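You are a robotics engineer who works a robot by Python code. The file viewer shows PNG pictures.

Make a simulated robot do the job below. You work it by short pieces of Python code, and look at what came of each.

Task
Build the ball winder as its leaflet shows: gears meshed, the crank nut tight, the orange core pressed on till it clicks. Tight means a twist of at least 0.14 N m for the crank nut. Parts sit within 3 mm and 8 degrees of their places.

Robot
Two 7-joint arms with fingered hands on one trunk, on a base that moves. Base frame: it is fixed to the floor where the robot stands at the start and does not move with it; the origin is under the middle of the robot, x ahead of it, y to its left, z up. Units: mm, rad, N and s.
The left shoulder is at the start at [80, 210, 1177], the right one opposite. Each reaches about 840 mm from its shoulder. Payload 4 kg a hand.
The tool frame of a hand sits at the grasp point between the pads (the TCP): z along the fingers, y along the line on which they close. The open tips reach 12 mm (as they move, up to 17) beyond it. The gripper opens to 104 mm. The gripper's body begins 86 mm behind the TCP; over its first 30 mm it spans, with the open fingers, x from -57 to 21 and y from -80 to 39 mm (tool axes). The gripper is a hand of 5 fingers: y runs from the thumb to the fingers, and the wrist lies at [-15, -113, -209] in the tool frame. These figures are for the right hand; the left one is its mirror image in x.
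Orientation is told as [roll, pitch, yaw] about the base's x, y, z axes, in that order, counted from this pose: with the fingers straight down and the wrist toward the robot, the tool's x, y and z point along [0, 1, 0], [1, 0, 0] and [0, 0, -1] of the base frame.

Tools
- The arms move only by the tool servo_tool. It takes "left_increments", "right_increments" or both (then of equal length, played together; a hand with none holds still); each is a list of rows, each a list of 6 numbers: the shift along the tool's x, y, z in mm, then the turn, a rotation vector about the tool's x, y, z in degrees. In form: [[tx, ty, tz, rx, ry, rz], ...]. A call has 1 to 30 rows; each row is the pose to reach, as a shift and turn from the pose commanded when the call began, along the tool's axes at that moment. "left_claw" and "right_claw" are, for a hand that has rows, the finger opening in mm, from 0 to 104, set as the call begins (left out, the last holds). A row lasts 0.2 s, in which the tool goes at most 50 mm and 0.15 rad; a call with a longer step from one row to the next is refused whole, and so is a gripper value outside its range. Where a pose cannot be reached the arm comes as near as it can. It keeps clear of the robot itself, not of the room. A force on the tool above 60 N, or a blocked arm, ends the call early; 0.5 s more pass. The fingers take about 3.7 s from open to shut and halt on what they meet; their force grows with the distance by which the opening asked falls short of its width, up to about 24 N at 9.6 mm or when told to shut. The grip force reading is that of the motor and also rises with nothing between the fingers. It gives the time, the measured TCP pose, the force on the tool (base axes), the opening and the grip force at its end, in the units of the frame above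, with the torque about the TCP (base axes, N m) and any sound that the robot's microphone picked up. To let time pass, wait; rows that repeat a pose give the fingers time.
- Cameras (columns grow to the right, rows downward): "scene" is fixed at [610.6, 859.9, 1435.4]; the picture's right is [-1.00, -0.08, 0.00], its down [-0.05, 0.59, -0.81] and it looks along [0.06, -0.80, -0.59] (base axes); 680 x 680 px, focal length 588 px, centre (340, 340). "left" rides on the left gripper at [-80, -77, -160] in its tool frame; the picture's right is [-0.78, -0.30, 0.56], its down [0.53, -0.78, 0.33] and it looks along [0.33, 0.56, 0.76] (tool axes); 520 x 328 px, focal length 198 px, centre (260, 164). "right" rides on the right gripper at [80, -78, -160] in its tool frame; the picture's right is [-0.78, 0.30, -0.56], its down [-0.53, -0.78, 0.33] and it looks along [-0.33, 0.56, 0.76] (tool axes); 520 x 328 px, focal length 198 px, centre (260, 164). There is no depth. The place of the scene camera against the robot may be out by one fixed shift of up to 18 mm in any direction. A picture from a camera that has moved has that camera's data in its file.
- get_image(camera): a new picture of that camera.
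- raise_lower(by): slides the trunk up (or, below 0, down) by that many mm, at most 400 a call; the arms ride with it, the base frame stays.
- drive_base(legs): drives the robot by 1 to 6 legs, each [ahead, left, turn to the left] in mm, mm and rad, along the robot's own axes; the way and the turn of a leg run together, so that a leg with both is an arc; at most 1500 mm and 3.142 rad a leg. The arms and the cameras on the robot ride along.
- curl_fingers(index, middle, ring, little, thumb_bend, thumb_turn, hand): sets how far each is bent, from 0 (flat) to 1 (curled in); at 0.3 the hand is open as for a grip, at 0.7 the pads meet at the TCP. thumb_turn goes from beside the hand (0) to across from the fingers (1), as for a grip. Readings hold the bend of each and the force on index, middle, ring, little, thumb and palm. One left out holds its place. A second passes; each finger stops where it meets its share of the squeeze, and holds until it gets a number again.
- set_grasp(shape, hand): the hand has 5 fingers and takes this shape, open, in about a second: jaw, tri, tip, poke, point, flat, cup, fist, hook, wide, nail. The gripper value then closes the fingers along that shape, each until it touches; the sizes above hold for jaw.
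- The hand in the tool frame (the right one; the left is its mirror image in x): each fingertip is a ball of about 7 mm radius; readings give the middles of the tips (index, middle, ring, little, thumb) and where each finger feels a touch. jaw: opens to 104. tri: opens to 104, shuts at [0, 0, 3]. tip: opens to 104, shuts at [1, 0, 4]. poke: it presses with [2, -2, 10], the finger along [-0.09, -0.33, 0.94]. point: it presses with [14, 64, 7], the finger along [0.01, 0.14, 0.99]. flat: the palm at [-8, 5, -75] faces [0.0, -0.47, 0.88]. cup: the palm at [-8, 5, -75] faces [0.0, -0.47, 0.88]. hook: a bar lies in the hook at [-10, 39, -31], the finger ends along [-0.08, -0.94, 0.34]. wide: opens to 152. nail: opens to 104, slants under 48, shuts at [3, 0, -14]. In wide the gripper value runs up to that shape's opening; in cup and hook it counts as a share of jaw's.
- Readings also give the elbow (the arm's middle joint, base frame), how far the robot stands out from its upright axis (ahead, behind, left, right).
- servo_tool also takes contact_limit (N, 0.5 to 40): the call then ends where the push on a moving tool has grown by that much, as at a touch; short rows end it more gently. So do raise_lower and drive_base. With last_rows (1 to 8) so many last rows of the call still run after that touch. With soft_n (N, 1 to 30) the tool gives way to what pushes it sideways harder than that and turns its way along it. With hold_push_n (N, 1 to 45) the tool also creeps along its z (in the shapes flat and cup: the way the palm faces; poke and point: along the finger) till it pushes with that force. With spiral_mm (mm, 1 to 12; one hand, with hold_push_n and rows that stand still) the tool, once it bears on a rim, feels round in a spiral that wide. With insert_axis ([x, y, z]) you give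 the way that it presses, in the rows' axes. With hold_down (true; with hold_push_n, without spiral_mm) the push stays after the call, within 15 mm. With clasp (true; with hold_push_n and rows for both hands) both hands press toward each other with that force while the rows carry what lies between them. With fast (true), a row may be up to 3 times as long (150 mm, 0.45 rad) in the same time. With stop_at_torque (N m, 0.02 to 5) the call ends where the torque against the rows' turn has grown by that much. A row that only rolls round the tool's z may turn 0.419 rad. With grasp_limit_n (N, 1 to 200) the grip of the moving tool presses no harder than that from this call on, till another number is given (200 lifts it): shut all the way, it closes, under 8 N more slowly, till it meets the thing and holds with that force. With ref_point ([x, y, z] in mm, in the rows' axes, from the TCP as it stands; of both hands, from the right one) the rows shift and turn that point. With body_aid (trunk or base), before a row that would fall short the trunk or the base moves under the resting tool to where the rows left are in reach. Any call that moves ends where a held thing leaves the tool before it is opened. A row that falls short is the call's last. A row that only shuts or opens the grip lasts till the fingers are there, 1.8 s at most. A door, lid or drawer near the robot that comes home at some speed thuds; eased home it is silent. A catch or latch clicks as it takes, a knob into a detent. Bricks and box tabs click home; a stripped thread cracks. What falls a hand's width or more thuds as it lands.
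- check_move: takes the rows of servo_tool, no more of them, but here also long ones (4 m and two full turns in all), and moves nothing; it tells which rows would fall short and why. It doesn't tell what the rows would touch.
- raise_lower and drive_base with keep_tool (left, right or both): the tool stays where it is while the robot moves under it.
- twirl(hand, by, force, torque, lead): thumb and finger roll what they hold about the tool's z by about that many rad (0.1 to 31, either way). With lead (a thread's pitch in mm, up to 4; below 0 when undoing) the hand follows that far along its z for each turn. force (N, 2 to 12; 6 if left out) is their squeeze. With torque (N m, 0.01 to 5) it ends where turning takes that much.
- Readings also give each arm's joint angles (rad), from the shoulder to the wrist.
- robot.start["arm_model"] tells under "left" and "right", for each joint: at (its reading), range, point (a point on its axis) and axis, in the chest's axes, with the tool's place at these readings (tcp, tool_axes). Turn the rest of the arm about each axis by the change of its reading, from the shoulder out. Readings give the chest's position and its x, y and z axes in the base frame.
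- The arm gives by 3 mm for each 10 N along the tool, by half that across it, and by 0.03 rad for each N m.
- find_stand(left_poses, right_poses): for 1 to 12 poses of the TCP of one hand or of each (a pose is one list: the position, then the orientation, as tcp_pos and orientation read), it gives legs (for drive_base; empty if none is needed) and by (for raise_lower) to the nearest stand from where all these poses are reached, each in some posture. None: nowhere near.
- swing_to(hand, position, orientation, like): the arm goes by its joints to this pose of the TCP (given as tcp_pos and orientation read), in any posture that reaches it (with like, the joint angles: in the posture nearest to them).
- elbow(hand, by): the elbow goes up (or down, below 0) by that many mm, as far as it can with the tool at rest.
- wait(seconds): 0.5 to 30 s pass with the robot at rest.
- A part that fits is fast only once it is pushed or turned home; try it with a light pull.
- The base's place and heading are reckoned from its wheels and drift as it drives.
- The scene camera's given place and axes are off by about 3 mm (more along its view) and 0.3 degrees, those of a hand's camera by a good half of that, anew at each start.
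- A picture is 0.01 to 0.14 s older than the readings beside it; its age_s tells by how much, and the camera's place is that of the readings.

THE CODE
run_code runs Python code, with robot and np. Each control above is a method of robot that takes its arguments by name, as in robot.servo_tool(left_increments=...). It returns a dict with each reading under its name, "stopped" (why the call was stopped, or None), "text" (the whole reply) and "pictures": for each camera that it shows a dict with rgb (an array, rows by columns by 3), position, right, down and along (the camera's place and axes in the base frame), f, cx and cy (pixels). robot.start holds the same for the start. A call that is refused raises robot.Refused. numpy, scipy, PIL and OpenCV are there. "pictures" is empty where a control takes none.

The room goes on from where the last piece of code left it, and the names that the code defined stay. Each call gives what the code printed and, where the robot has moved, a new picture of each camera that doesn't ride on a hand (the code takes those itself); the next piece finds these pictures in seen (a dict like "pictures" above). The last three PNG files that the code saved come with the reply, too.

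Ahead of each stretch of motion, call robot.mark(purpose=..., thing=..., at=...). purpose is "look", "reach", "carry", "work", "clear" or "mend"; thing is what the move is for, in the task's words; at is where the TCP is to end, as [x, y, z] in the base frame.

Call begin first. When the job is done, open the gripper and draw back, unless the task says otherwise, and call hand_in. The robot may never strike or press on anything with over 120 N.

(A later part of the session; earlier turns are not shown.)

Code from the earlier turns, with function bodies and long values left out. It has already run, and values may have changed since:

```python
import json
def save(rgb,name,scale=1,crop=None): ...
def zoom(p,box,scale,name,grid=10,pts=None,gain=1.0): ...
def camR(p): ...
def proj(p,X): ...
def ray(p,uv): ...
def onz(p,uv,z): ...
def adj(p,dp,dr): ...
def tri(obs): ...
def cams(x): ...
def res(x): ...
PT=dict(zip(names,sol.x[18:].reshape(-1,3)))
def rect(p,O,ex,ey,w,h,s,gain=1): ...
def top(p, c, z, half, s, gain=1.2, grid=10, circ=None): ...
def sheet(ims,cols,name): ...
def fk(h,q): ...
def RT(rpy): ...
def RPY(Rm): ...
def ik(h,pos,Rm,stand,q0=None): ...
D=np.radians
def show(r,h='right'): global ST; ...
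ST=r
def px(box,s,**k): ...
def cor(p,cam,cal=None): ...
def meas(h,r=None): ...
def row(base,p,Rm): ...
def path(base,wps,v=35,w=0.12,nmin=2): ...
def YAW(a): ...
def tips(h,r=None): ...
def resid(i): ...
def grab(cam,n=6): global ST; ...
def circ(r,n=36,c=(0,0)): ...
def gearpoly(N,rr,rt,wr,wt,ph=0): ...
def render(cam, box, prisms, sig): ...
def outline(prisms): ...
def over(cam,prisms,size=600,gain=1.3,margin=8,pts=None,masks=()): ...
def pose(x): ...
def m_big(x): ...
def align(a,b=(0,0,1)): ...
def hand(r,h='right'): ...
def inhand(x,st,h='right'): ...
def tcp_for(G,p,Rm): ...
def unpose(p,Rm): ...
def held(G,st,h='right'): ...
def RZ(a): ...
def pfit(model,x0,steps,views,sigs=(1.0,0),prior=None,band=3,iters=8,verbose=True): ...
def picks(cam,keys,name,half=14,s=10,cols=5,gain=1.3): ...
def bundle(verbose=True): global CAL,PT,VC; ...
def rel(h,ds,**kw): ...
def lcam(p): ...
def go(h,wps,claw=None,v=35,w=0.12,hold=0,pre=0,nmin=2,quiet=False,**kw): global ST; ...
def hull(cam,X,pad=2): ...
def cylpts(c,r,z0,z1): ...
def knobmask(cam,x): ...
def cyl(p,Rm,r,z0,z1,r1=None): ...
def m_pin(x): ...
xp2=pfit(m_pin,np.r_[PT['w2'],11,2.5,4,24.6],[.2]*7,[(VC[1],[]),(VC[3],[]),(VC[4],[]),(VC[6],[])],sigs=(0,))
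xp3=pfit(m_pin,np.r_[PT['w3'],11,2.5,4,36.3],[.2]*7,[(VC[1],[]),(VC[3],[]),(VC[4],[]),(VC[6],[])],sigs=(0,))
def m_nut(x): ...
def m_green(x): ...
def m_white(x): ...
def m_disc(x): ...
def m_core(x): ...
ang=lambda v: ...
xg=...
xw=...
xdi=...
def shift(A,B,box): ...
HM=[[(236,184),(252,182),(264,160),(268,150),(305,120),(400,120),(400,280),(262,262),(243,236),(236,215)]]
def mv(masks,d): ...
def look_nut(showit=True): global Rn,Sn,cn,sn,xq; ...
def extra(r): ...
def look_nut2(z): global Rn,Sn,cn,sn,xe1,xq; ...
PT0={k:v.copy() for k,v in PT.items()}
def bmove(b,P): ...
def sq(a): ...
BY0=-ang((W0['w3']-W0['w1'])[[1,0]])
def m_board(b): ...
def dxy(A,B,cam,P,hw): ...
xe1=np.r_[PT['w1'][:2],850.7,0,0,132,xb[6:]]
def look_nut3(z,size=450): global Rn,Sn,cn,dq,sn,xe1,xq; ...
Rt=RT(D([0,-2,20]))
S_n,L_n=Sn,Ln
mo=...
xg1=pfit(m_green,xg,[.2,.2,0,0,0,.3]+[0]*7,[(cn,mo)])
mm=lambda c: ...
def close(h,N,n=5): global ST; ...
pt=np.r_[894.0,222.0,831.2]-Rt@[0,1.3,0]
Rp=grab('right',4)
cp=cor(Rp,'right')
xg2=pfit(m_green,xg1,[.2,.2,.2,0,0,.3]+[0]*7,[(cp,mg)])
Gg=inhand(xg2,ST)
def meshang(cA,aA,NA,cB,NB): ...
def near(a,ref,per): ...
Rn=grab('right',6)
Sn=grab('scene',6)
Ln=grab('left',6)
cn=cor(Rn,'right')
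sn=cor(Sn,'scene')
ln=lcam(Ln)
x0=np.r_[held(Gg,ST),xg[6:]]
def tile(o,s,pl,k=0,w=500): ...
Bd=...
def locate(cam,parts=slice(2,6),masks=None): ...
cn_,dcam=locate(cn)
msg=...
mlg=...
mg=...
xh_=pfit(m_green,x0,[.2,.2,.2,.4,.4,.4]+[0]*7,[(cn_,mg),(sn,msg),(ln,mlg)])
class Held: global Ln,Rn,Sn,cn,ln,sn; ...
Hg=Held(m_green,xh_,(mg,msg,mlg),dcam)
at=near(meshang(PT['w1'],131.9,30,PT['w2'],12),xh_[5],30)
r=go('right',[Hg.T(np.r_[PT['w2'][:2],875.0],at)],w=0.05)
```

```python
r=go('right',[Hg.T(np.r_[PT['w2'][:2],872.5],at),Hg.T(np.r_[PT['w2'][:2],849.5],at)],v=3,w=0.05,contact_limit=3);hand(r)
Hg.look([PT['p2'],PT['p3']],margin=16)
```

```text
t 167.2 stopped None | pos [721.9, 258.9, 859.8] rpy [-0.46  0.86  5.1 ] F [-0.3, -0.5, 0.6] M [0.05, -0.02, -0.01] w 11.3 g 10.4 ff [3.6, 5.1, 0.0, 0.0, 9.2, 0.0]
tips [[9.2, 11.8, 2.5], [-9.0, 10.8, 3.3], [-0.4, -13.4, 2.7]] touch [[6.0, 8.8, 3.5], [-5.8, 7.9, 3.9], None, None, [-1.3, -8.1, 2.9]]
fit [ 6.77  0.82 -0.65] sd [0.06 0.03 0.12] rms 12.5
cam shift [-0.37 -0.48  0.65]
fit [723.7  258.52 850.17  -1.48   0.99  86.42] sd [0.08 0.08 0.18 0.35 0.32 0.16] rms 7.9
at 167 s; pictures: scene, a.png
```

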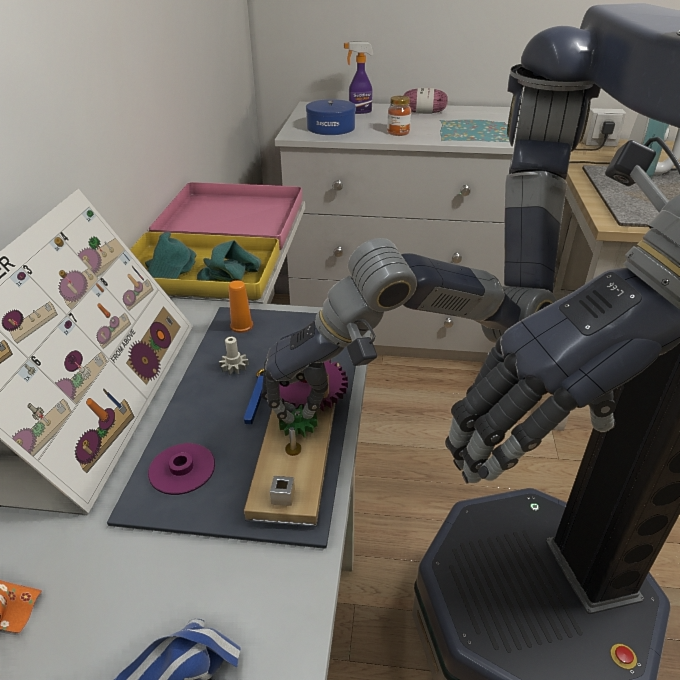

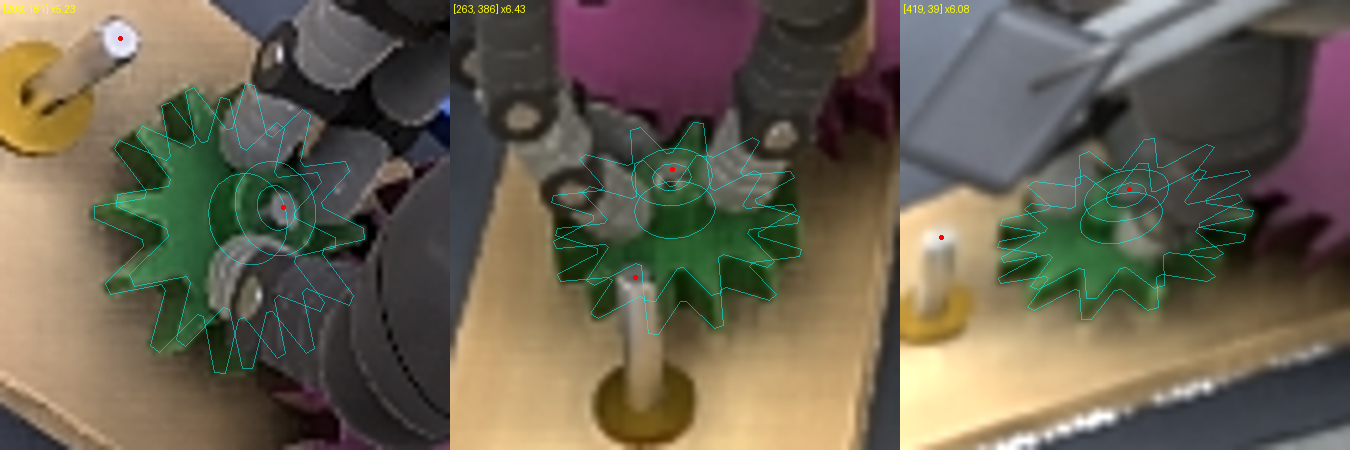

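```python
robot.mark(purpose='work',thing='green gear',at=[722,259,859])
r=robot.servo_tool(right_increments=[[0]*6]*3,hold_push_n=4);show(r);extra(r)
ph,Rh=meas('right')
Rt=RT(D([0,0,20]));pt=np.r_[xw[:2]+(1,0),849]-Rt@[0,1.3,0]
robot.mark(purpose='reach',thing='white pinion',at=list(pt))
r=go('right',[(ph+[0,0,28],Rh),(ph+[40,-20,50],YAW(10)),(pt+[-10,25,56],Rt),(pt+[0,0,36],Rt)],claw=32,pre=1,v=22);hand(r)
Rn=grab('right',6);Sn=grab('scene',8);Ln=grab('left',6);cn=cor(Rn,'right');sn=cor(Sn,'scene');ln=lcam(Ln)
xw1=pfit(m_white,xw,[.2,.2,.2,0,0,.3]+[0]*9,[(cn,mo)],prior=[3,3,.5]+[5]*12)
mm=lambda c:[knobmask(c,xe1),hull(c,cylpts(xe1,13,851,867)),hull(c,cylpts(PT['w2'],28,838,860))]
xf=pfit(m_big,xe1,[.2,.2,.2,.2,.2,.2]+[0]*6,[(sn,mm(sn)),(ln,mm(ln))])
mm=lambda c:[hull(c,cylpts(PT['w3'],4,838,874),1),hull(c,cylpts(PT['w2'],4,860,863),1)]
xg3=pfit(m_green,Hg.x,[.2,.2,.2,.4,.4,.4]+[0]*7,[(sn,mm(sn)),(ln,mm(ln))])
sheet([over(cn,m_white(xw1),450,margin=15,gain=1.2,masks=mo),over(sn,m_green(xg3),450,margin=15,gain=1.6),over(ln,m_green(xg3),450,margin=15,gain=1.4)],3,'a.png')
```

```text
t 168.1 stopped None | pos [722.2, 259.0, 859.3] rpy [-0.29  0.86  5.1 ] F [-1.1, -1.0, 3.5] M [0.02, 0.03, 0.0] w 11.3 g 9.5 ff [3.3, 4.8, 0.1, 0.0, 12.1, 0.0]
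["right joints allow a turn about the tool's z of: [2.094, -3.316]"]
t 172.8 stopped None | pos [854.9, 99.6, 884.0] rpy [-0.11 -0.06 20.45] F [-0.3, -0.2, 1.3] M [-0.03, -0.02, 0.04] w 32.3 g 0.1 ff [0.1, 0.0, 0.1, 0.0, 0.1, 0.0]
tips [[8.5, 23.4, 4.0], [-7.8, 23.0, 3.4], [0.2, -24.0, 2.8]] touch None
fit [ 855.11   99.59  822.41    0.      0.   -168.81] sd [0.11 0.06 0.23 0.09] rms 9.5
fit [722.22 173.73 850.42  -0.37   0.07 131.78] sd [0.06 0.11 0.11 0.08 0.08 0.06] rms 8.8
fit [723.62 258.48 849.84  -0.83   0.04  87.53] sd [0.06 0.09 0.11 0.21 0.21 0.12] rms 9.6
at 173 s; pictures: scene, a.png
```

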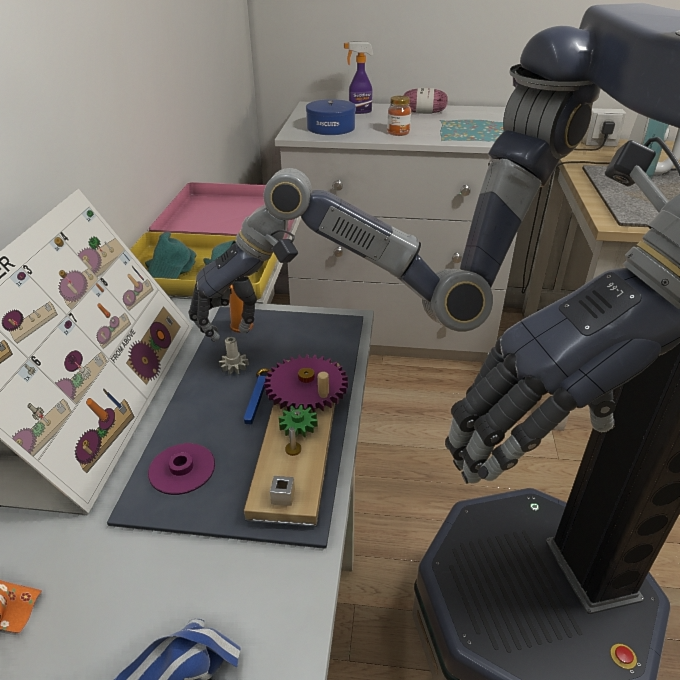

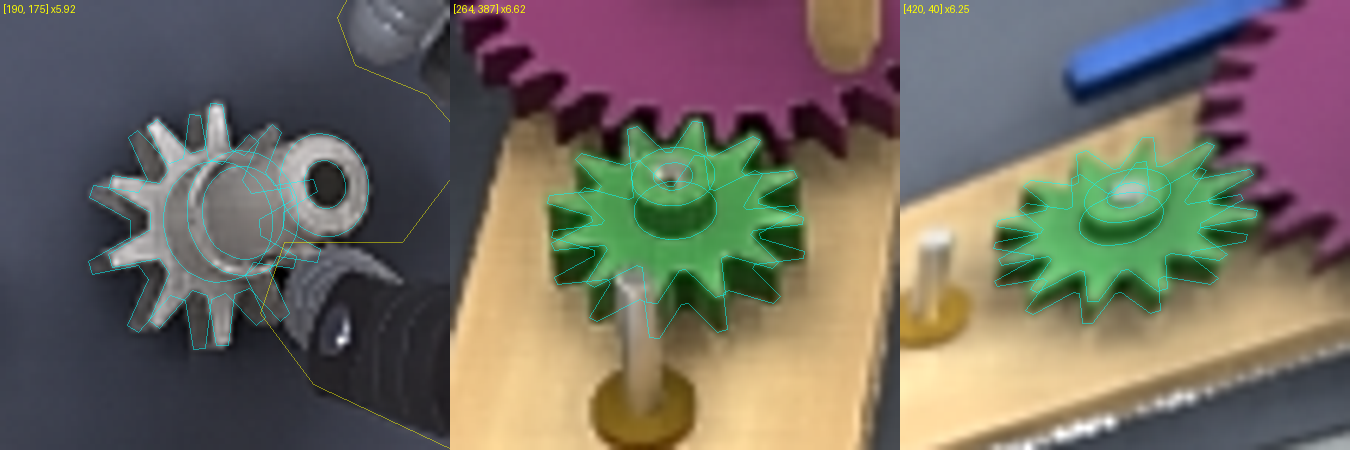

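```python
def cmdoff(h):
    o=[]
    for j in range(3):
        d=np.array([1,1,1])*(j-1)/3.;ph,Rh=meas(h)
        t=robot.check_move(**{h+'_increments':[[float(a) for a in Rh.T@d]+[0,0,0]]})['text']
        P=np.array(json.loads(t[t.rindex('[['):t.rindex(']]')+2]))
        o.append((P-d-tips(h))[[0,1,4]].mean(0))
    return np.mean(o,0)
co=cmdoff('right');print('cmd-meas',co)
pt=np.r_[xw1[:2],850]-Rt@[0,1.0,0]
r=go('right',[(pt-0.5*co,Rt)],v=12,claw=26);print(pt,cmdoff('right'))
r=close('right',10)
Rp=grab('right',4);cp=cor(Rp,'right')
mw=[[(242,186),(262,150),(300,130),(300,185),(275,187),(262,186),(255,194),(246,196)],[(241,218),(243,208),(252,204),(262,208),(276,207),(285,185),(330,200),(290,262),(250,240)]]
xw2=pfit(m_white,xw1,[.2,.2,.2,.4,.4,.3]+[0]*9,[(cp,mw)],prior=[3,3,.7,2,2]+[9]*10)
Gw=inhand(xw2,ST);print(Gw[0])
at=near(meshang(PT['w2'],87.5,12,PT['w3'],10),xw2[5],36);print(at)
if min(r['right_finger forces'][i] for i in(0,1,4))>0.8:
    T=tcp_for(Gw,np.r_[PT['w3'][:2],892],RZ(at));ph,Rh=meas('right')
    robot.mark(purpose='carry',thing='white pinion',at=list(T[0]-[0,0,42]))
    r=go('right',[(ph+[0,0,30],Rh),(ph+[-12,40,72],Rh),(T[0]+[35,-35,12],T[1]),T],v=20);hand(r)
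Rn=grab('right',6);Sn=grab('scene',6);Ln=grab('left',6);cn=cor(Rn,'right');sn=cor(Sn,'scene');ln=lcam(Ln)
x0=np.r_[held(Gw,ST),xw[6:]];print(x0[:6],cmdoff('right'))
sheet([over(c,m_white(x0),500,margin=15,gain=1.3,pts=[PT['p2'],PT['p3']],masks=m) for c,m in((cn,mw),(sn,[]),(ln,[]))],3,'a.png')
```

```text
cmd-meas [ 0.65  0.29 -0.38]
t 174.2 stopped None | pos [855.3, 100.8, 849.5] rpy [-0.29  0.17 19.88] F [-0.3, 0.5, -0.4] M [0.01, -0.02, -0.05] w 23.4 g 0.0 ff [0.0, 0.0, 0.0, 0.1, 0.0, 0.0]
[854.17  99.25 850.  ] [-1.13 -1.02  0.39]
t 176.1 stopped None | pos [855.1, 100.7, 849.0] rpy [-0.29  0.17 19.88] F [0.6, 0.6, -0.1] M [0.02, -0.01, -0.02] w 9.5 g 10.0 ff [5.5, 4.7, 0.0, 0.0, 9.3, 0.0]
tips [[8.4, 11.2, 4.5], [-9.4, 12.0, 4.3], [0.0, -13.1, 2.8]] touch [[5.9, 7.1, 4.2], [-5.8, 7.7, 3.5], None, None, [-1.2, -6.8, 2.7]]
fit [ 856.21  100.67  823.44   -0.83    2.52 -163.12] sd [0.16 0.08 0.3  0.11 0.13 0.14] rms 9.8
[-0.28  1.11 25.56]
-179.491688581547
t 180.0 stopped None | pos [722.2, 301.7, 919.9] rpy [-0.11 -2.52  3.67] F [-0.1, -0.6, -0.2] M [0.03, -0.02, -0.01] w 7.8 g 10.5 ff [5.0, 4.3, 0.1, 0.1, 9.1, 0.1]
tips [[8.4, 11.2, 4.5], [-9.4, 12.0, 4.3], [0.0, -13.1, 2.8]] touch [[7.3, 7.1, 4.2], [-6.0, 8.0, 4.5], None, None, [-0.4, -6.6, 3.0]]
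[ 724.45  301.51  894.42    0.25   -0.02 -179.32] [-0.3   0.97  0.15]
at 180 s; pictures: scene, a.png
```

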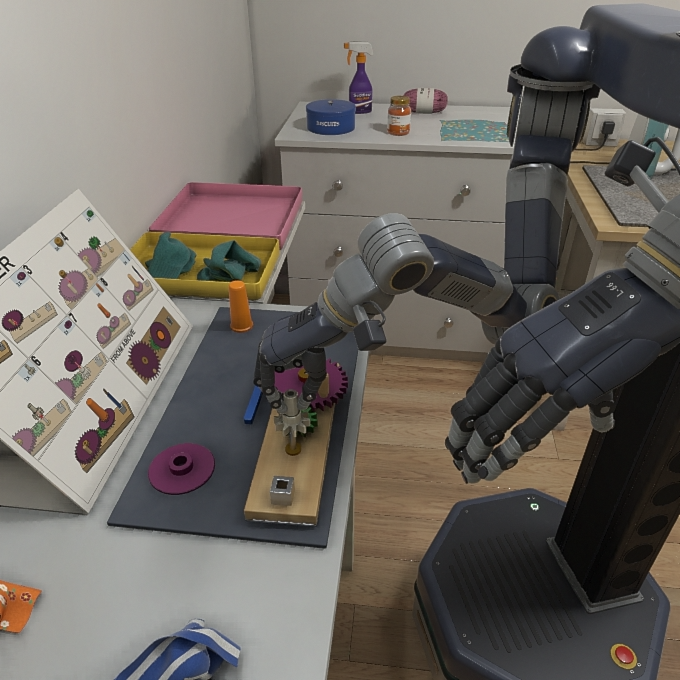

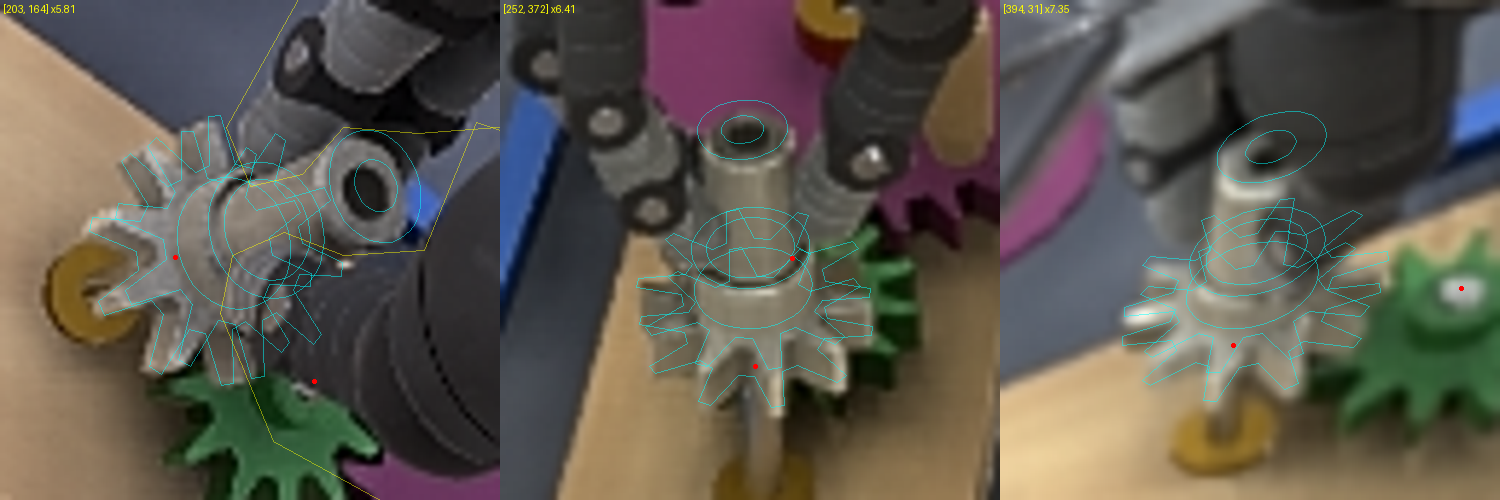

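```python
lmw=HM+[tile((203,164),5.81,[(80,215),(120,140),(220,105),(300,200),(260,400),(140,385),(135,320),(90,315),(95,280),(115,262)])]
cn_,dcam=locate(cn,slice(2,6),lmw)
msw=[tile((252,372),6.41,[(600,90),(694,90),(697,225),(680,250),(600,240)],1),tile((252,372),6.41,[(805,90),(930,90),(930,400),(870,400),(880,280),(830,262),(800,225)],1)]
mlw=[tile((394,31),7.35,[(1100,100),(1210,100),(1203,255),(1150,245)],2),tile((394,31),7.35,[(1305,100),(1420,100),(1400,250),(1290,262)],2)]
xw3=pfit(m_white,np.r_[x0[:3]+[0,1,-1],-2,-1,x0[5:]],[.2,.2,.2,.4,.4,.4]+[0]*9,[(cn_,mw),(sn,msw),(ln,mlw)],sigs=(1,0.5,0))
sheet([over(c,m_white(xw3),500,margin=8,gain=1.3,pts=[PT['p2'],PT['p3']]) for c in(cn_,sn,ln)],3,'a.png')
```

```text
fit [ 8.98  0.71 -5.79] sd [0.15 0.04 0.37] rms 13.0
cam shift [-2.58 -0.36  5.79]
fit [ 724.53  298.57  890.4     1.66    1.79 -180.04] sd [0.1  0.13 0.2  0.16 0.18 0.27] rms 13.0
at 180 s; pictures: a.png
```

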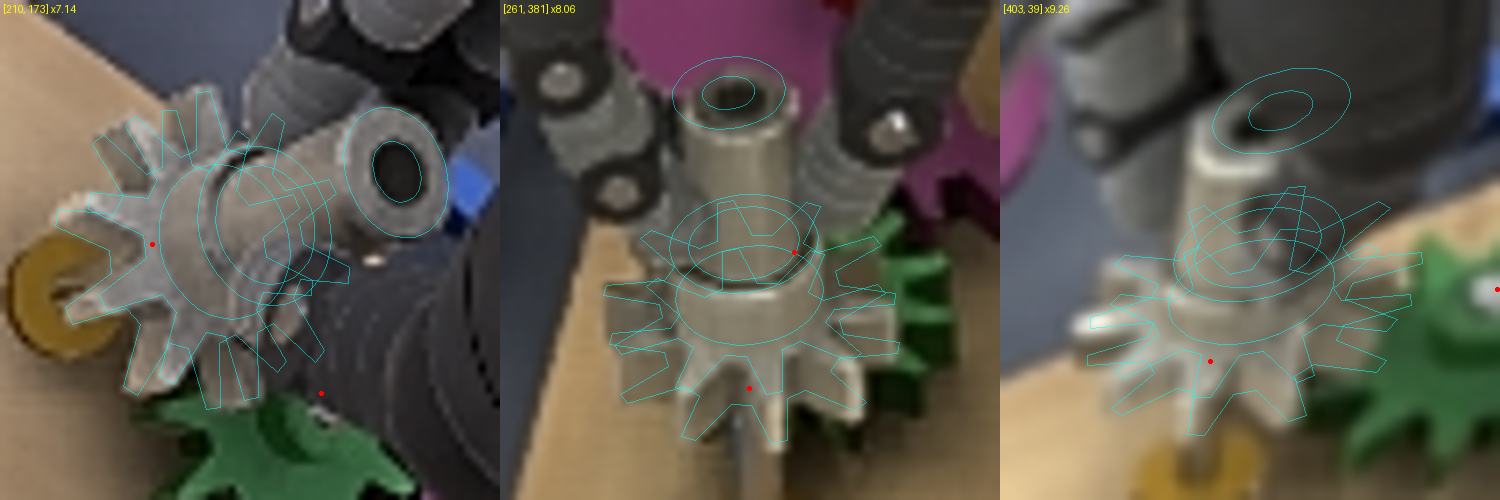

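```python
def m_sock(x):
    p=np.array(x[:3]);return [(p,RZ(x[3]),sq(x[4]),sq(x[4]),-x[5],0),(p,RZ(x[3]),sq(x[6]),sq(x[6]),0,0)]
xs=pfit(m_sock,np.r_[PT0['sock'],BY0,12.5,24,6.6],[.2,.2,.2,.5,.2,.3,.2],[(VC[0],[]),(VC[1],[]),(VC[3],[]),(VC[4],[])])
def m_board(b):
    return m_pin(np.r_[bmove(b,xp2[:3]),xp2[3:]])+m_pin(np.r_[bmove(b,xp3[:3]),xp3[3:]])+m_sock(np.r_[bmove(b,xs[:3]),xs[3]+b[3],xs[4:]])
def locate(cam,parts=slice(2,6),masks=None):
    b=pfit(lambda b:m_board(b)[parts],Bd,[.2,.2,.2,0],[(cam,masks or HM)],prior=[.6,.6,.25,1],verbose=False);d=Bd[:3]-b[:3];print('cam shift',d)
    return adj(cam,d,[0,0,0]),d
cn_,dcam=locate(cn,slice(2,6),lmw)
ht=tri([(cn_,(265.6,197.1)),(sn,(290.4,392.9))]);print(ht,proj(ln,ht))
mlw=[tile((403,39),9.26,[(1050,50),(1185,50),(1178,255),(1090,245)],2),tile((403,39),9.26,[(1245,50),(1450,50),(1450,250),(1290,275),(1283,160),(1245,120)],2)]
xa_=pfit(m_white,np.r_[x0[:3]+dcam,0,0,x0[5:]],[.2,.2,.2,.4,.4,.4]+[0]*9,[(cn_,mw)],prior=[2,2,.4]+[9]*12)
xw3=pfit(m_white,xa_,[.2,.2,.2,.4,.4,.4]+[0]*9,[(cn_,mw),(sn,msw),(ln,mlw)],sigs=(0.5,0))
p_,R_=pose(xw3);print('top',p_+R_[:,2]*42.7,'bottom',p_-R_[:,2]*12)
sheet([over(c,m_white(xw3),380,margin=8,gain=1.3,pts=[PT['p2'],PT['p3']]) for c in(cn_,sn,ln)]+[over(cn_,m_board(Bd)[2:6],380)],4,'a.png')
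```

```text
fit [723.28 383.   857.51  -2.55  12.73  22.59   6.45] sd [0.02 0.02 0.05 0.13 0.02 0.26 0.02] rms 9.2
cam shift [ 0.13 -0.16 -0.24]
[723.38 301.84 935.91] [430.63  52.19]
fit [ 723.37  301.7   893.46   -0.6    -0.78 -180.63] sd [0.18 0.15 0.34 0.18 0.18 0.29] rms 13.0
fit [ 724.01  301.15  891.79   -0.28   -0.3  -180.7 ] sd [0.08 0.1  0.16 0.12 0.13 0.21] rms 11.6
top [723.78 301.36 934.49] bottom [724.07 301.09 879.79]
at 180 s; pictures: a.png
```

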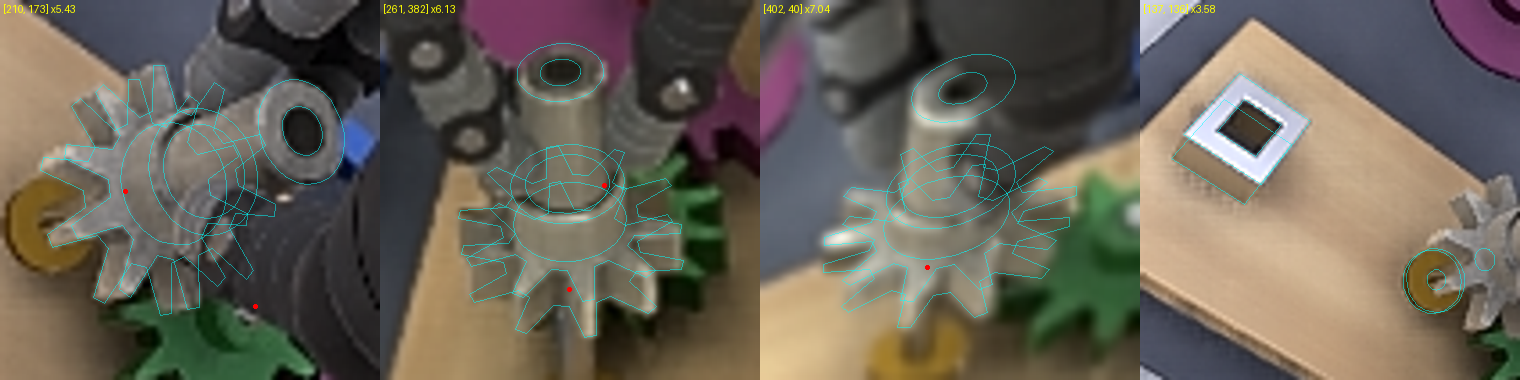

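```python
def goc(h,wps,k=0.8,**kw):
    co=cmdoff(h);return go(h,[(np.asarray(p,float)-k*co,Rm) for p,Rm in wps],**kw)
xw3[:3]=(723.8,301.4,892.5)
Hw=Held(m_white,xw3,(mw,msw,mlw),dcam,parts=slice(4,6))
r=goc('right',[Hw.T(np.r_[PT['w3'][:2],888.5],at),Hw.T(np.r_[PT['w3'][:2],850],at)],v=3.5,w=0.05,contact_limit=3);hand(r)
Hw.look([PT['p2'],PT['p3']],margin=14)
```

```text
t 181.5 stopped stopped in row 5 (right hand): the force on the tool changed by as much as was asked; the commanded pose now lies on the row's line, as far along as the tool got | pos [723.2, 303.2, 911.8] rpy [ 0.17 -2.29  4.58] F [0.2, -0.6, -0.2] M [-0.03, 0.01, 0.02] w 7.4 g 10.2 ff [5.9, 4.5, 0.0, 0.0, 10.3, 0.0]
tips [[9.9, 11.3, 3.7], [-9.4, 12.0, 4.3], [0.0, -13.1, 2.8]] touch [[7.9, 6.8, 3.8], [-6.1, 8.6, 3.4], None, None, [-0.3, -7.3, 3.5]]
cam shift [ 0.74 -0.29  0.25]
fit [ 725.33  303.26  885.29   -0.19    0.05 -178.04] sd [0.08 0.1  0.16 0.12 0.13 0.21] rms 11.1
at 182 s; pictures: scene, a.png
```

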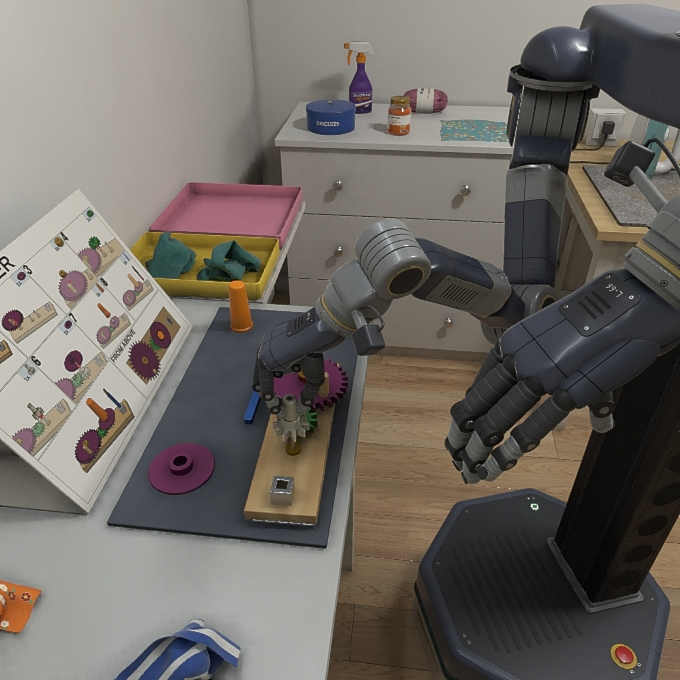

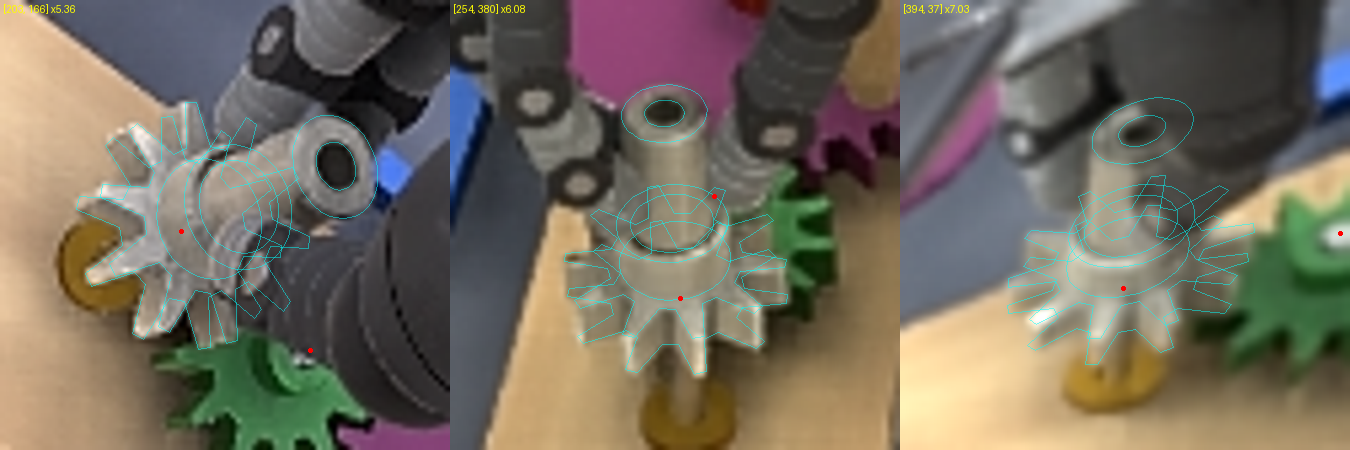

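```python
r=goc('right',[Hw.T(np.r_[PT['w3'][:2],884.8],at),Hw.T(np.r_[PT['w3'][:2],850],at)],k=0.5,v=3.5,w=0.05,contact_limit=4);hand(r)
Hw.look([PT['p2'],PT['p3']],margin=14)
```

```text
t 184.5 stopped None | pos [723.0, 304.8, 877.1] rpy [ 0.29 -2.23  3.32] F [0.9, -1.4, 1.0] M [-0.01, -0.01, 0.02] w 8.0 g 10.8 ff [7.1, 5.6, 0.1, 0.0, 9.4, 0.0]
tips [[7.8, 11.2, 4.6], [-8.4, 11.8, 4.1], [1.3, -12.5, 3.5]] touch [[5.9, 8.0, 4.1], [-5.7, 8.0, 3.7], None, None, [0.6, -6.4, 2.9]]
cam shift [-0.48 -0.11  0.26]
fit [ 723.75  303.96  850.54    0.27    0.38 -181.64] sd [0.08 0.09 0.15 0.13 0.13 0.19] rms 10.0
at 184 s; pictures: scene, a.png
```

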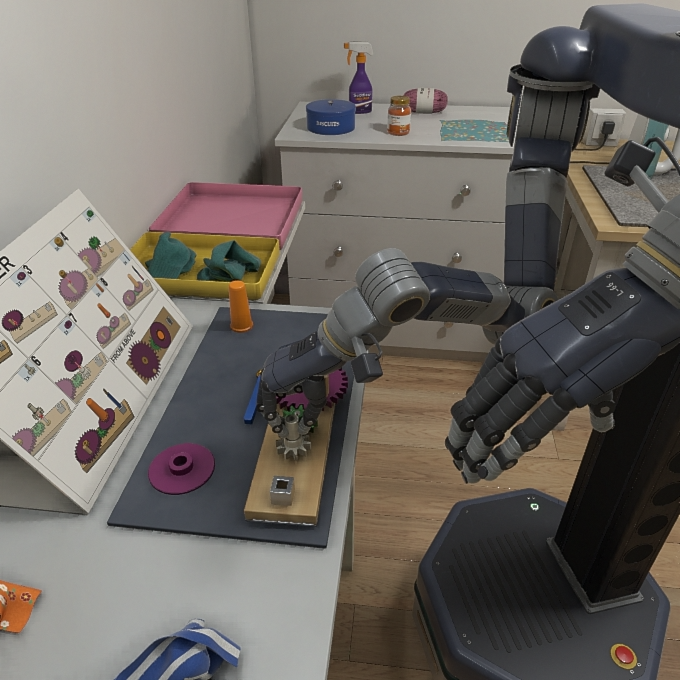

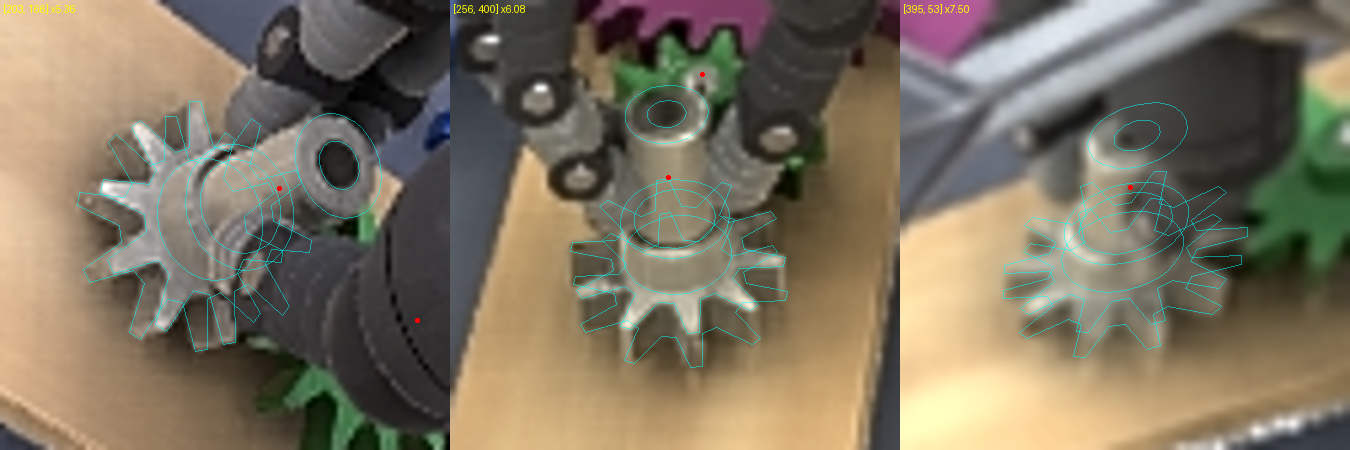

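```python
robot.mark(purpose='work',thing='white pinion',at=[723,304,876])
r=robot.servo_tool(right_increments=[[-0.4,0.3,0,0,0,0]]*3,hold_push_n=4);show(r)
ph,Rh=meas('right')
Rt=RT(D([0,-1.5,28]));pt=np.r_[xdi[:2]+(1,0),825]-Rt@[0,1.0,0]
robot.mark(purpose='reach',thing='purple disc',at=list(pt))
r=goc('right',[(ph+[0,0,32],Rh),(ph+[40,5,44],YAW(10)),(pt+[-25,-4,62],Rt),(pt+[0,0,22],Rt)],claw=44,pre=1,v=22);hand(r)
print(r['right_joint angles'])
Rn=grab('right',6);Sn=grab('scene',8);Ln=grab('left',6);cn=cor(Rn,'right');sn=cor(Sn,'scene');ln=lcam(Ln)
mo2=[[(247,170),(262,140),(300,125),(330,200),(290,262),(243,250),(233,235),(237,220),(258,218),(272,200),(262,188),(250,182)]]
xd1=pfit(m_disc,xdi,[.2,.2,.2]+[0]*8,[(cn,mo2)],prior=[3,3,.3]+[5]*8)
mm=lambda c:[hull(c,cylpts(PT['w2'],28,838,850),0)]
xw4=pfit(m_white,Hw.x,[.2,.2,.2,.4,.4,.4]+[0]*9,[(sn,[]),(ln,[])])
def m_gw(x): return m_green(np.r_[x[6:12],xg[6:]])+m_white(np.r_[x[:6],xw[6:]])
xgw=pfit(m_gw,np.r_[xw4[:6],xg3[:6]],[.2,.2,.2,.4,.4,.4]*2,[(sn,[]),(ln,[])],sigs=(0,))
print('board',shift(S_n,Sn,(240,465,330,530)))
sheet([over(cn,m_disc(xd1),450,margin=5,gain=1.3,masks=mo2),over(sn,m_gw(xgw),450,margin=10,gain=1.4),over(ln,m_gw(xgw),450,margin=10,gain=1.1)],3,'a.png')
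```

```text
t 185.2 stopped None | pos [723.2, 304.6, 875.9] rpy [ 0.29 -2.23  3.32] F [-0.3, 0.1, 2.8] M [-0.02, 0.02, 0.02] w 8.1 g 10.3 ff [6.7, 5.0, 0.0, 0.0, 10.3, 0.0]
t 189.3 stopped None | pos [878.9, 326.3, 847.1] rpy [ 0.11 -1.55 27.85] F [0.5, 0.4, -0.4] M [-0.01, 0.01, 0.0] w 44.2 g 0.2 ff [0.0, 0.1, 0.0, 0.1, 0.1, 0.0]
tips [[9.3, 28.6, 4.1], [-7.9, 28.7, 4.1], [0.1, -30.3, 3.7]] touch None
[-0.616, 0.979, 0.572, 0.834, -0.475, -1.038, 0.009]
fit [876.73 327.54 813.36] sd [0.08 0.04 0.17] rms 7.6
fit [ 724.49  303.07  849.66   -0.01    0.11 -181.16] sd [0.05 0.08 0.08 0.1  0.09 0.14] rms 10.5
fit [ 724.42  303.23  849.75   -0.01    0.28 -181.24  723.62  258.49  850.01   -0.56    0.04   87.53] sd [0.05 0.08 0.08 0.08 0.08 0.12 0.08 0.13 0.16 0.28 0.31 0.18] rms 10.0
board (0.987, array([-0.02,  0.04], dtype=float32))
at 189 s; pictures: scene, a.png
```

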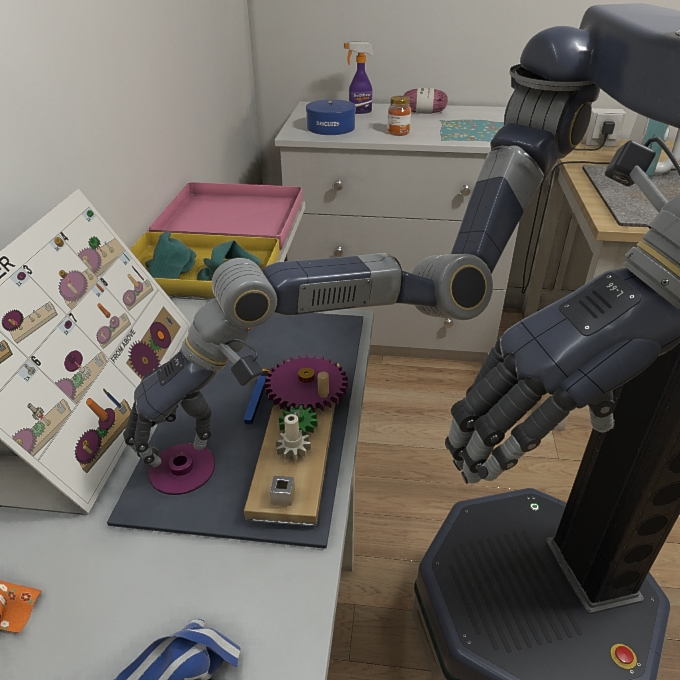

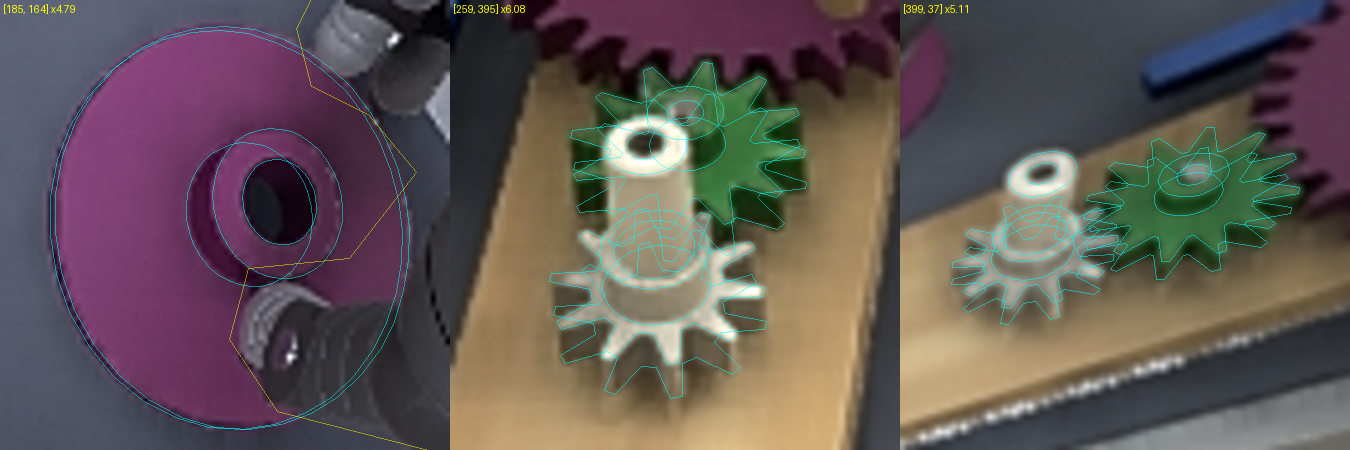

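```python
S_w,L_w=Sn,Ln
pt=np.r_[xd1[:2],824.8]-Rt@[0.3,0.8,0]
r=goc('right',[(pt,Rt)],v=9,claw=40,contact_limit=4);print(pt)
r=close('right',12)
Rp=grab('right',4);cp=cor(Rp,'right')
md=[[(244,176),(262,145),(300,125),(300,185),(276,197),(268,195),(260,185),(248,187)],[(238,225),(240,214),(250,210),(262,214),(274,207),(285,185),(330,200),(290,262),(248,246)]]
xd2=pfit(m_disc,xd1,[.2,.2,.2]+[0]*8,[(cp,md)],prior=[3,3,.4]+[5]*8)
Gd=inhand(xd2,ST);print(Gd[0])
AX=np.array([724.5,303.25])
if min(r['right_finger forces'][i] for i in(0,1,4))>0.8:
    T=tcp_for(Gd,np.r_[AX,901.5],RZ(-20));ph,Rh=meas('right')
    robot.mark(purpose='carry',thing='purple disc',at=list(T[0]-[0,0,36]))
    r=goc('right',[(ph+[-2,0,30],Rh),(ph+[-35,-5,88],Rh),(T[0]+[40,6,10],T[1]),T],v=20);hand(r)
Rn=grab('right',6);Sn=grab('scene',6);Ln=grab('left',6);cn=cor(Rn,'right');sn=cor(Sn,'scene');ln=lcam(Ln)
x0=np.r_[held(Gd,ST),xdi[6:]];print(x0[:6])
sheet([over(c,m_disc(x0),500,margin=10,gain=1.3,pts=[np.r_[AX,892.4]],masks=m) for c,m in((cn,md),(sn,[]),(ln,[]))],3,'a.png')
```

```text
t 190.7 stopped None | pos [876.2, 327.6, 824.3] rpy [ 0.06 -1.66 27.79] F [1.3, 0.2, 2.4] M [-0.03, 0.04, -0.03] w 40.8 g 0.1 ff [0.1, 0.0, 0.1, 0.1, 2.0, 0.0]
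[876.16 326.9  824.78]
t 193.0 stopped None | pos [876.0, 327.7, 824.1] rpy [ 0.06 -1.49 27.85] F [0.5, 0.2, 1.6] M [0.02, 0.01, -0.01] w 23.9 g 12.1 ff [6.5, 4.2, 0.0, 0.1, 11.8, 0.0]
tips [[9.0, 17.7, 4.1], [-9.6, 19.1, 2.3], [0.1, -20.4, 2.7]] touch [[5.7, 14.1, 3.9], [-6.3, 14.7, 3.5], None, None, [-0.2, -16.1, 4.5]]
fit [876.15 326.67 814.31] sd [0.09 0.05 0.17] rms 7.3
[-0.99 -0.61  9.78]
t 196.0 stopped None | pos [724.1, 303.4, 912.0] rpy [-0.06 -1.55  7.96] F [-0.2, -0.6, -1.0] M [0.0, -0.01, -0.02] w 24.0 g 11.9 ff [5.9, 4.0, 0.0, 0.0, 10.7, 0.0]
tips [[9.2, 17.2, 3.5], [-9.8, 18.4, 2.6], [-0.2, -20.6, 2.9]] touch [[5.9, 14.4, 4.0], [-6.2, 15.0, 2.9], None, None, [-0.8, -16.3, 3.3]]
[723.9  302.36 902.21  -0.11  -0.07 -19.88]
at 196 s; pictures: scene, a.png
```

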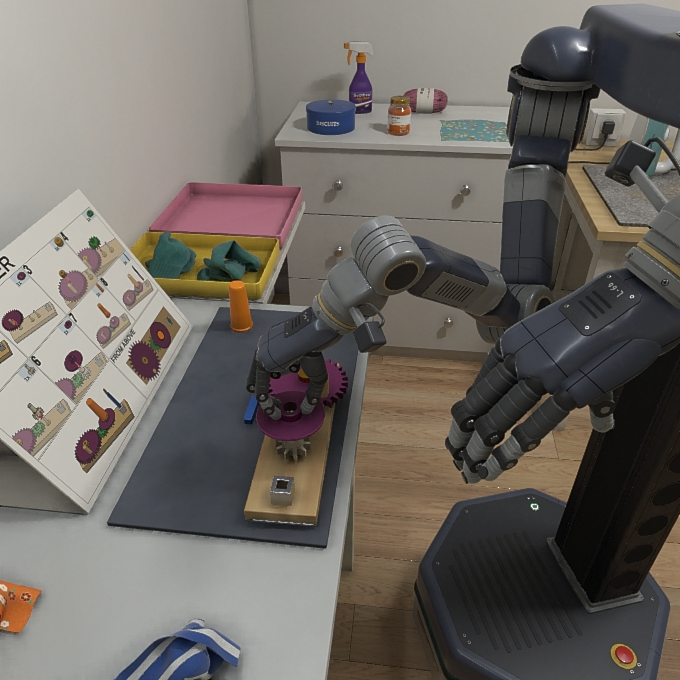

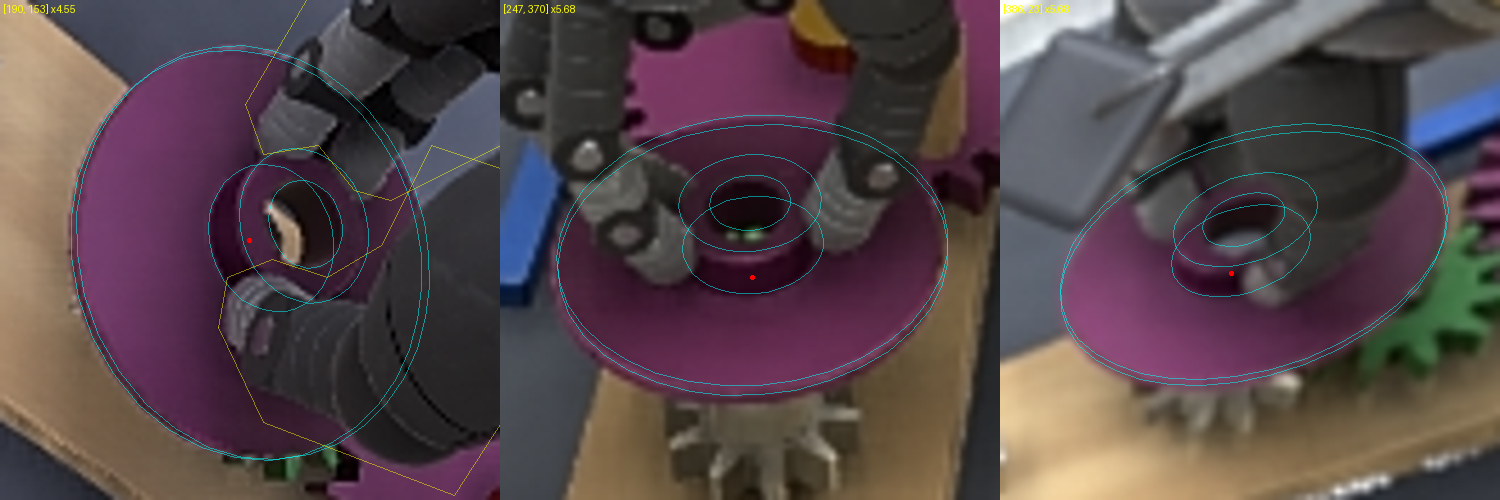

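```python
cn_,dcam=locate(cn,slice(4,6))
msd=[tile((247,370),5.68,[(540,60),(990,60),(990,205),(900,215),(865,258),(818,250),(805,200),(835,150),(700,150),(690,200),(698,280),(660,290),(600,250),(560,190)],1)]
mld=[tile((389,23),5.68,[(1000,0),(1500,0),(1500,200),(1410,160),(1365,260),(1275,310),(1243,295),(1240,265),(1262,245),(1240,170),(1200,185),(1180,245),(1135,235),(1125,205),(1085,230),(1000,220)],2)]
hm=lambda c:[hull(c,np.c_[circ(6,12,x0[:2]),np.full(12,x0[2]+11)],0)]
xd3=pfit(m_disc,np.r_[x0[:3]+[0.5,1,-1],x0[3:]],[.2,.2,.2,.4,.4,0]+[0]*5,[(cn_,md+hm(cn_)),(sn,msd),(ln,mld)])
for vv in((cn_,md+hm(cn_)),(sn,msd),(ln,mld)): pfit(m_disc,xd3,[.2,.2,0,.4,.4,0]+[0]*5,[vv],sigs=(0,))
sheet([over(c,m_disc(xd3),420,margin=6,gain=1.3,pts=[np.r_[AX,892.4]]) for c in(cn_,sn,ln)],3,'a.png')
```

```text
cam shift [-0.41  0.28  0.1 ]
fit [724.84 302.19 900.99  -2.45  -2.71] sd [0.09 0.08 0.19 0.29 0.29] rms 9.2
fit [724.72 302.   900.99  -2.24  -3.43] sd [0.1  0.08 0.44 0.38] rms 8.3
fit [725.41 302.6  900.99  -2.24  -1.92] sd [0.1  0.19 0.39 0.31] rms 7.2
fit [725.76 302.86 900.99  -6.53  -4.85] sd [0.5  0.22 0.96 1.59] rms 11.6
at 196 s; pictures: a.png
```

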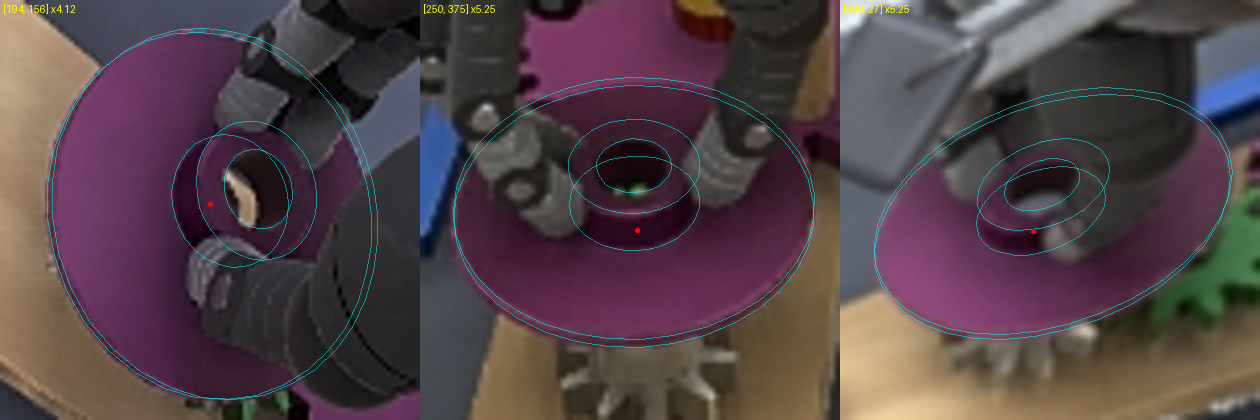

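```python
xd3[:5]=(725.0,302.3,901,-2.3,-2.4)
Hd=Held(m_disc,xd3,(md+hm(cn_),msd,mld),dcam,spin=False,parts=slice(4,6))
r=goc('right',[Hd.T(np.r_[AX,897.5],-20),Hd.T(np.r_[AX,865],-20)],v=3.2,w=0.03,contact_limit=4);hand(r)
Hd.look([np.r_[AX,892.4]],margin=8,size=420)
```

```text
t 199.5 stopped None | pos [723.0, 304.5, 875.4] rpy [2.64 0.34 7.91] F [0.0, -0.6, 2.1] M [-0.02, -0.04, -0.02] w 24.0 g 11.8 ff [5.7, 4.2, 0.1, 0.1, 10.8, 0.0]
tips [[9.2, 17.2, 3.5], [-9.8, 18.4, 2.6], [-0.2, -20.6, 2.9]] touch [[6.2, 14.3, 4.3], [-6.5, 14.0, 3.4], None, None, [0.1, -15.8, 3.3]]
cam shift [-0.3  -0.12 -0.06]
fit [724.54 303.4  867.5   -3.92   1.  ] sd [0.1  0.08 0.22 0.34 0.35] rms 9.0
at 200 s; pictures: scene, a.png
```

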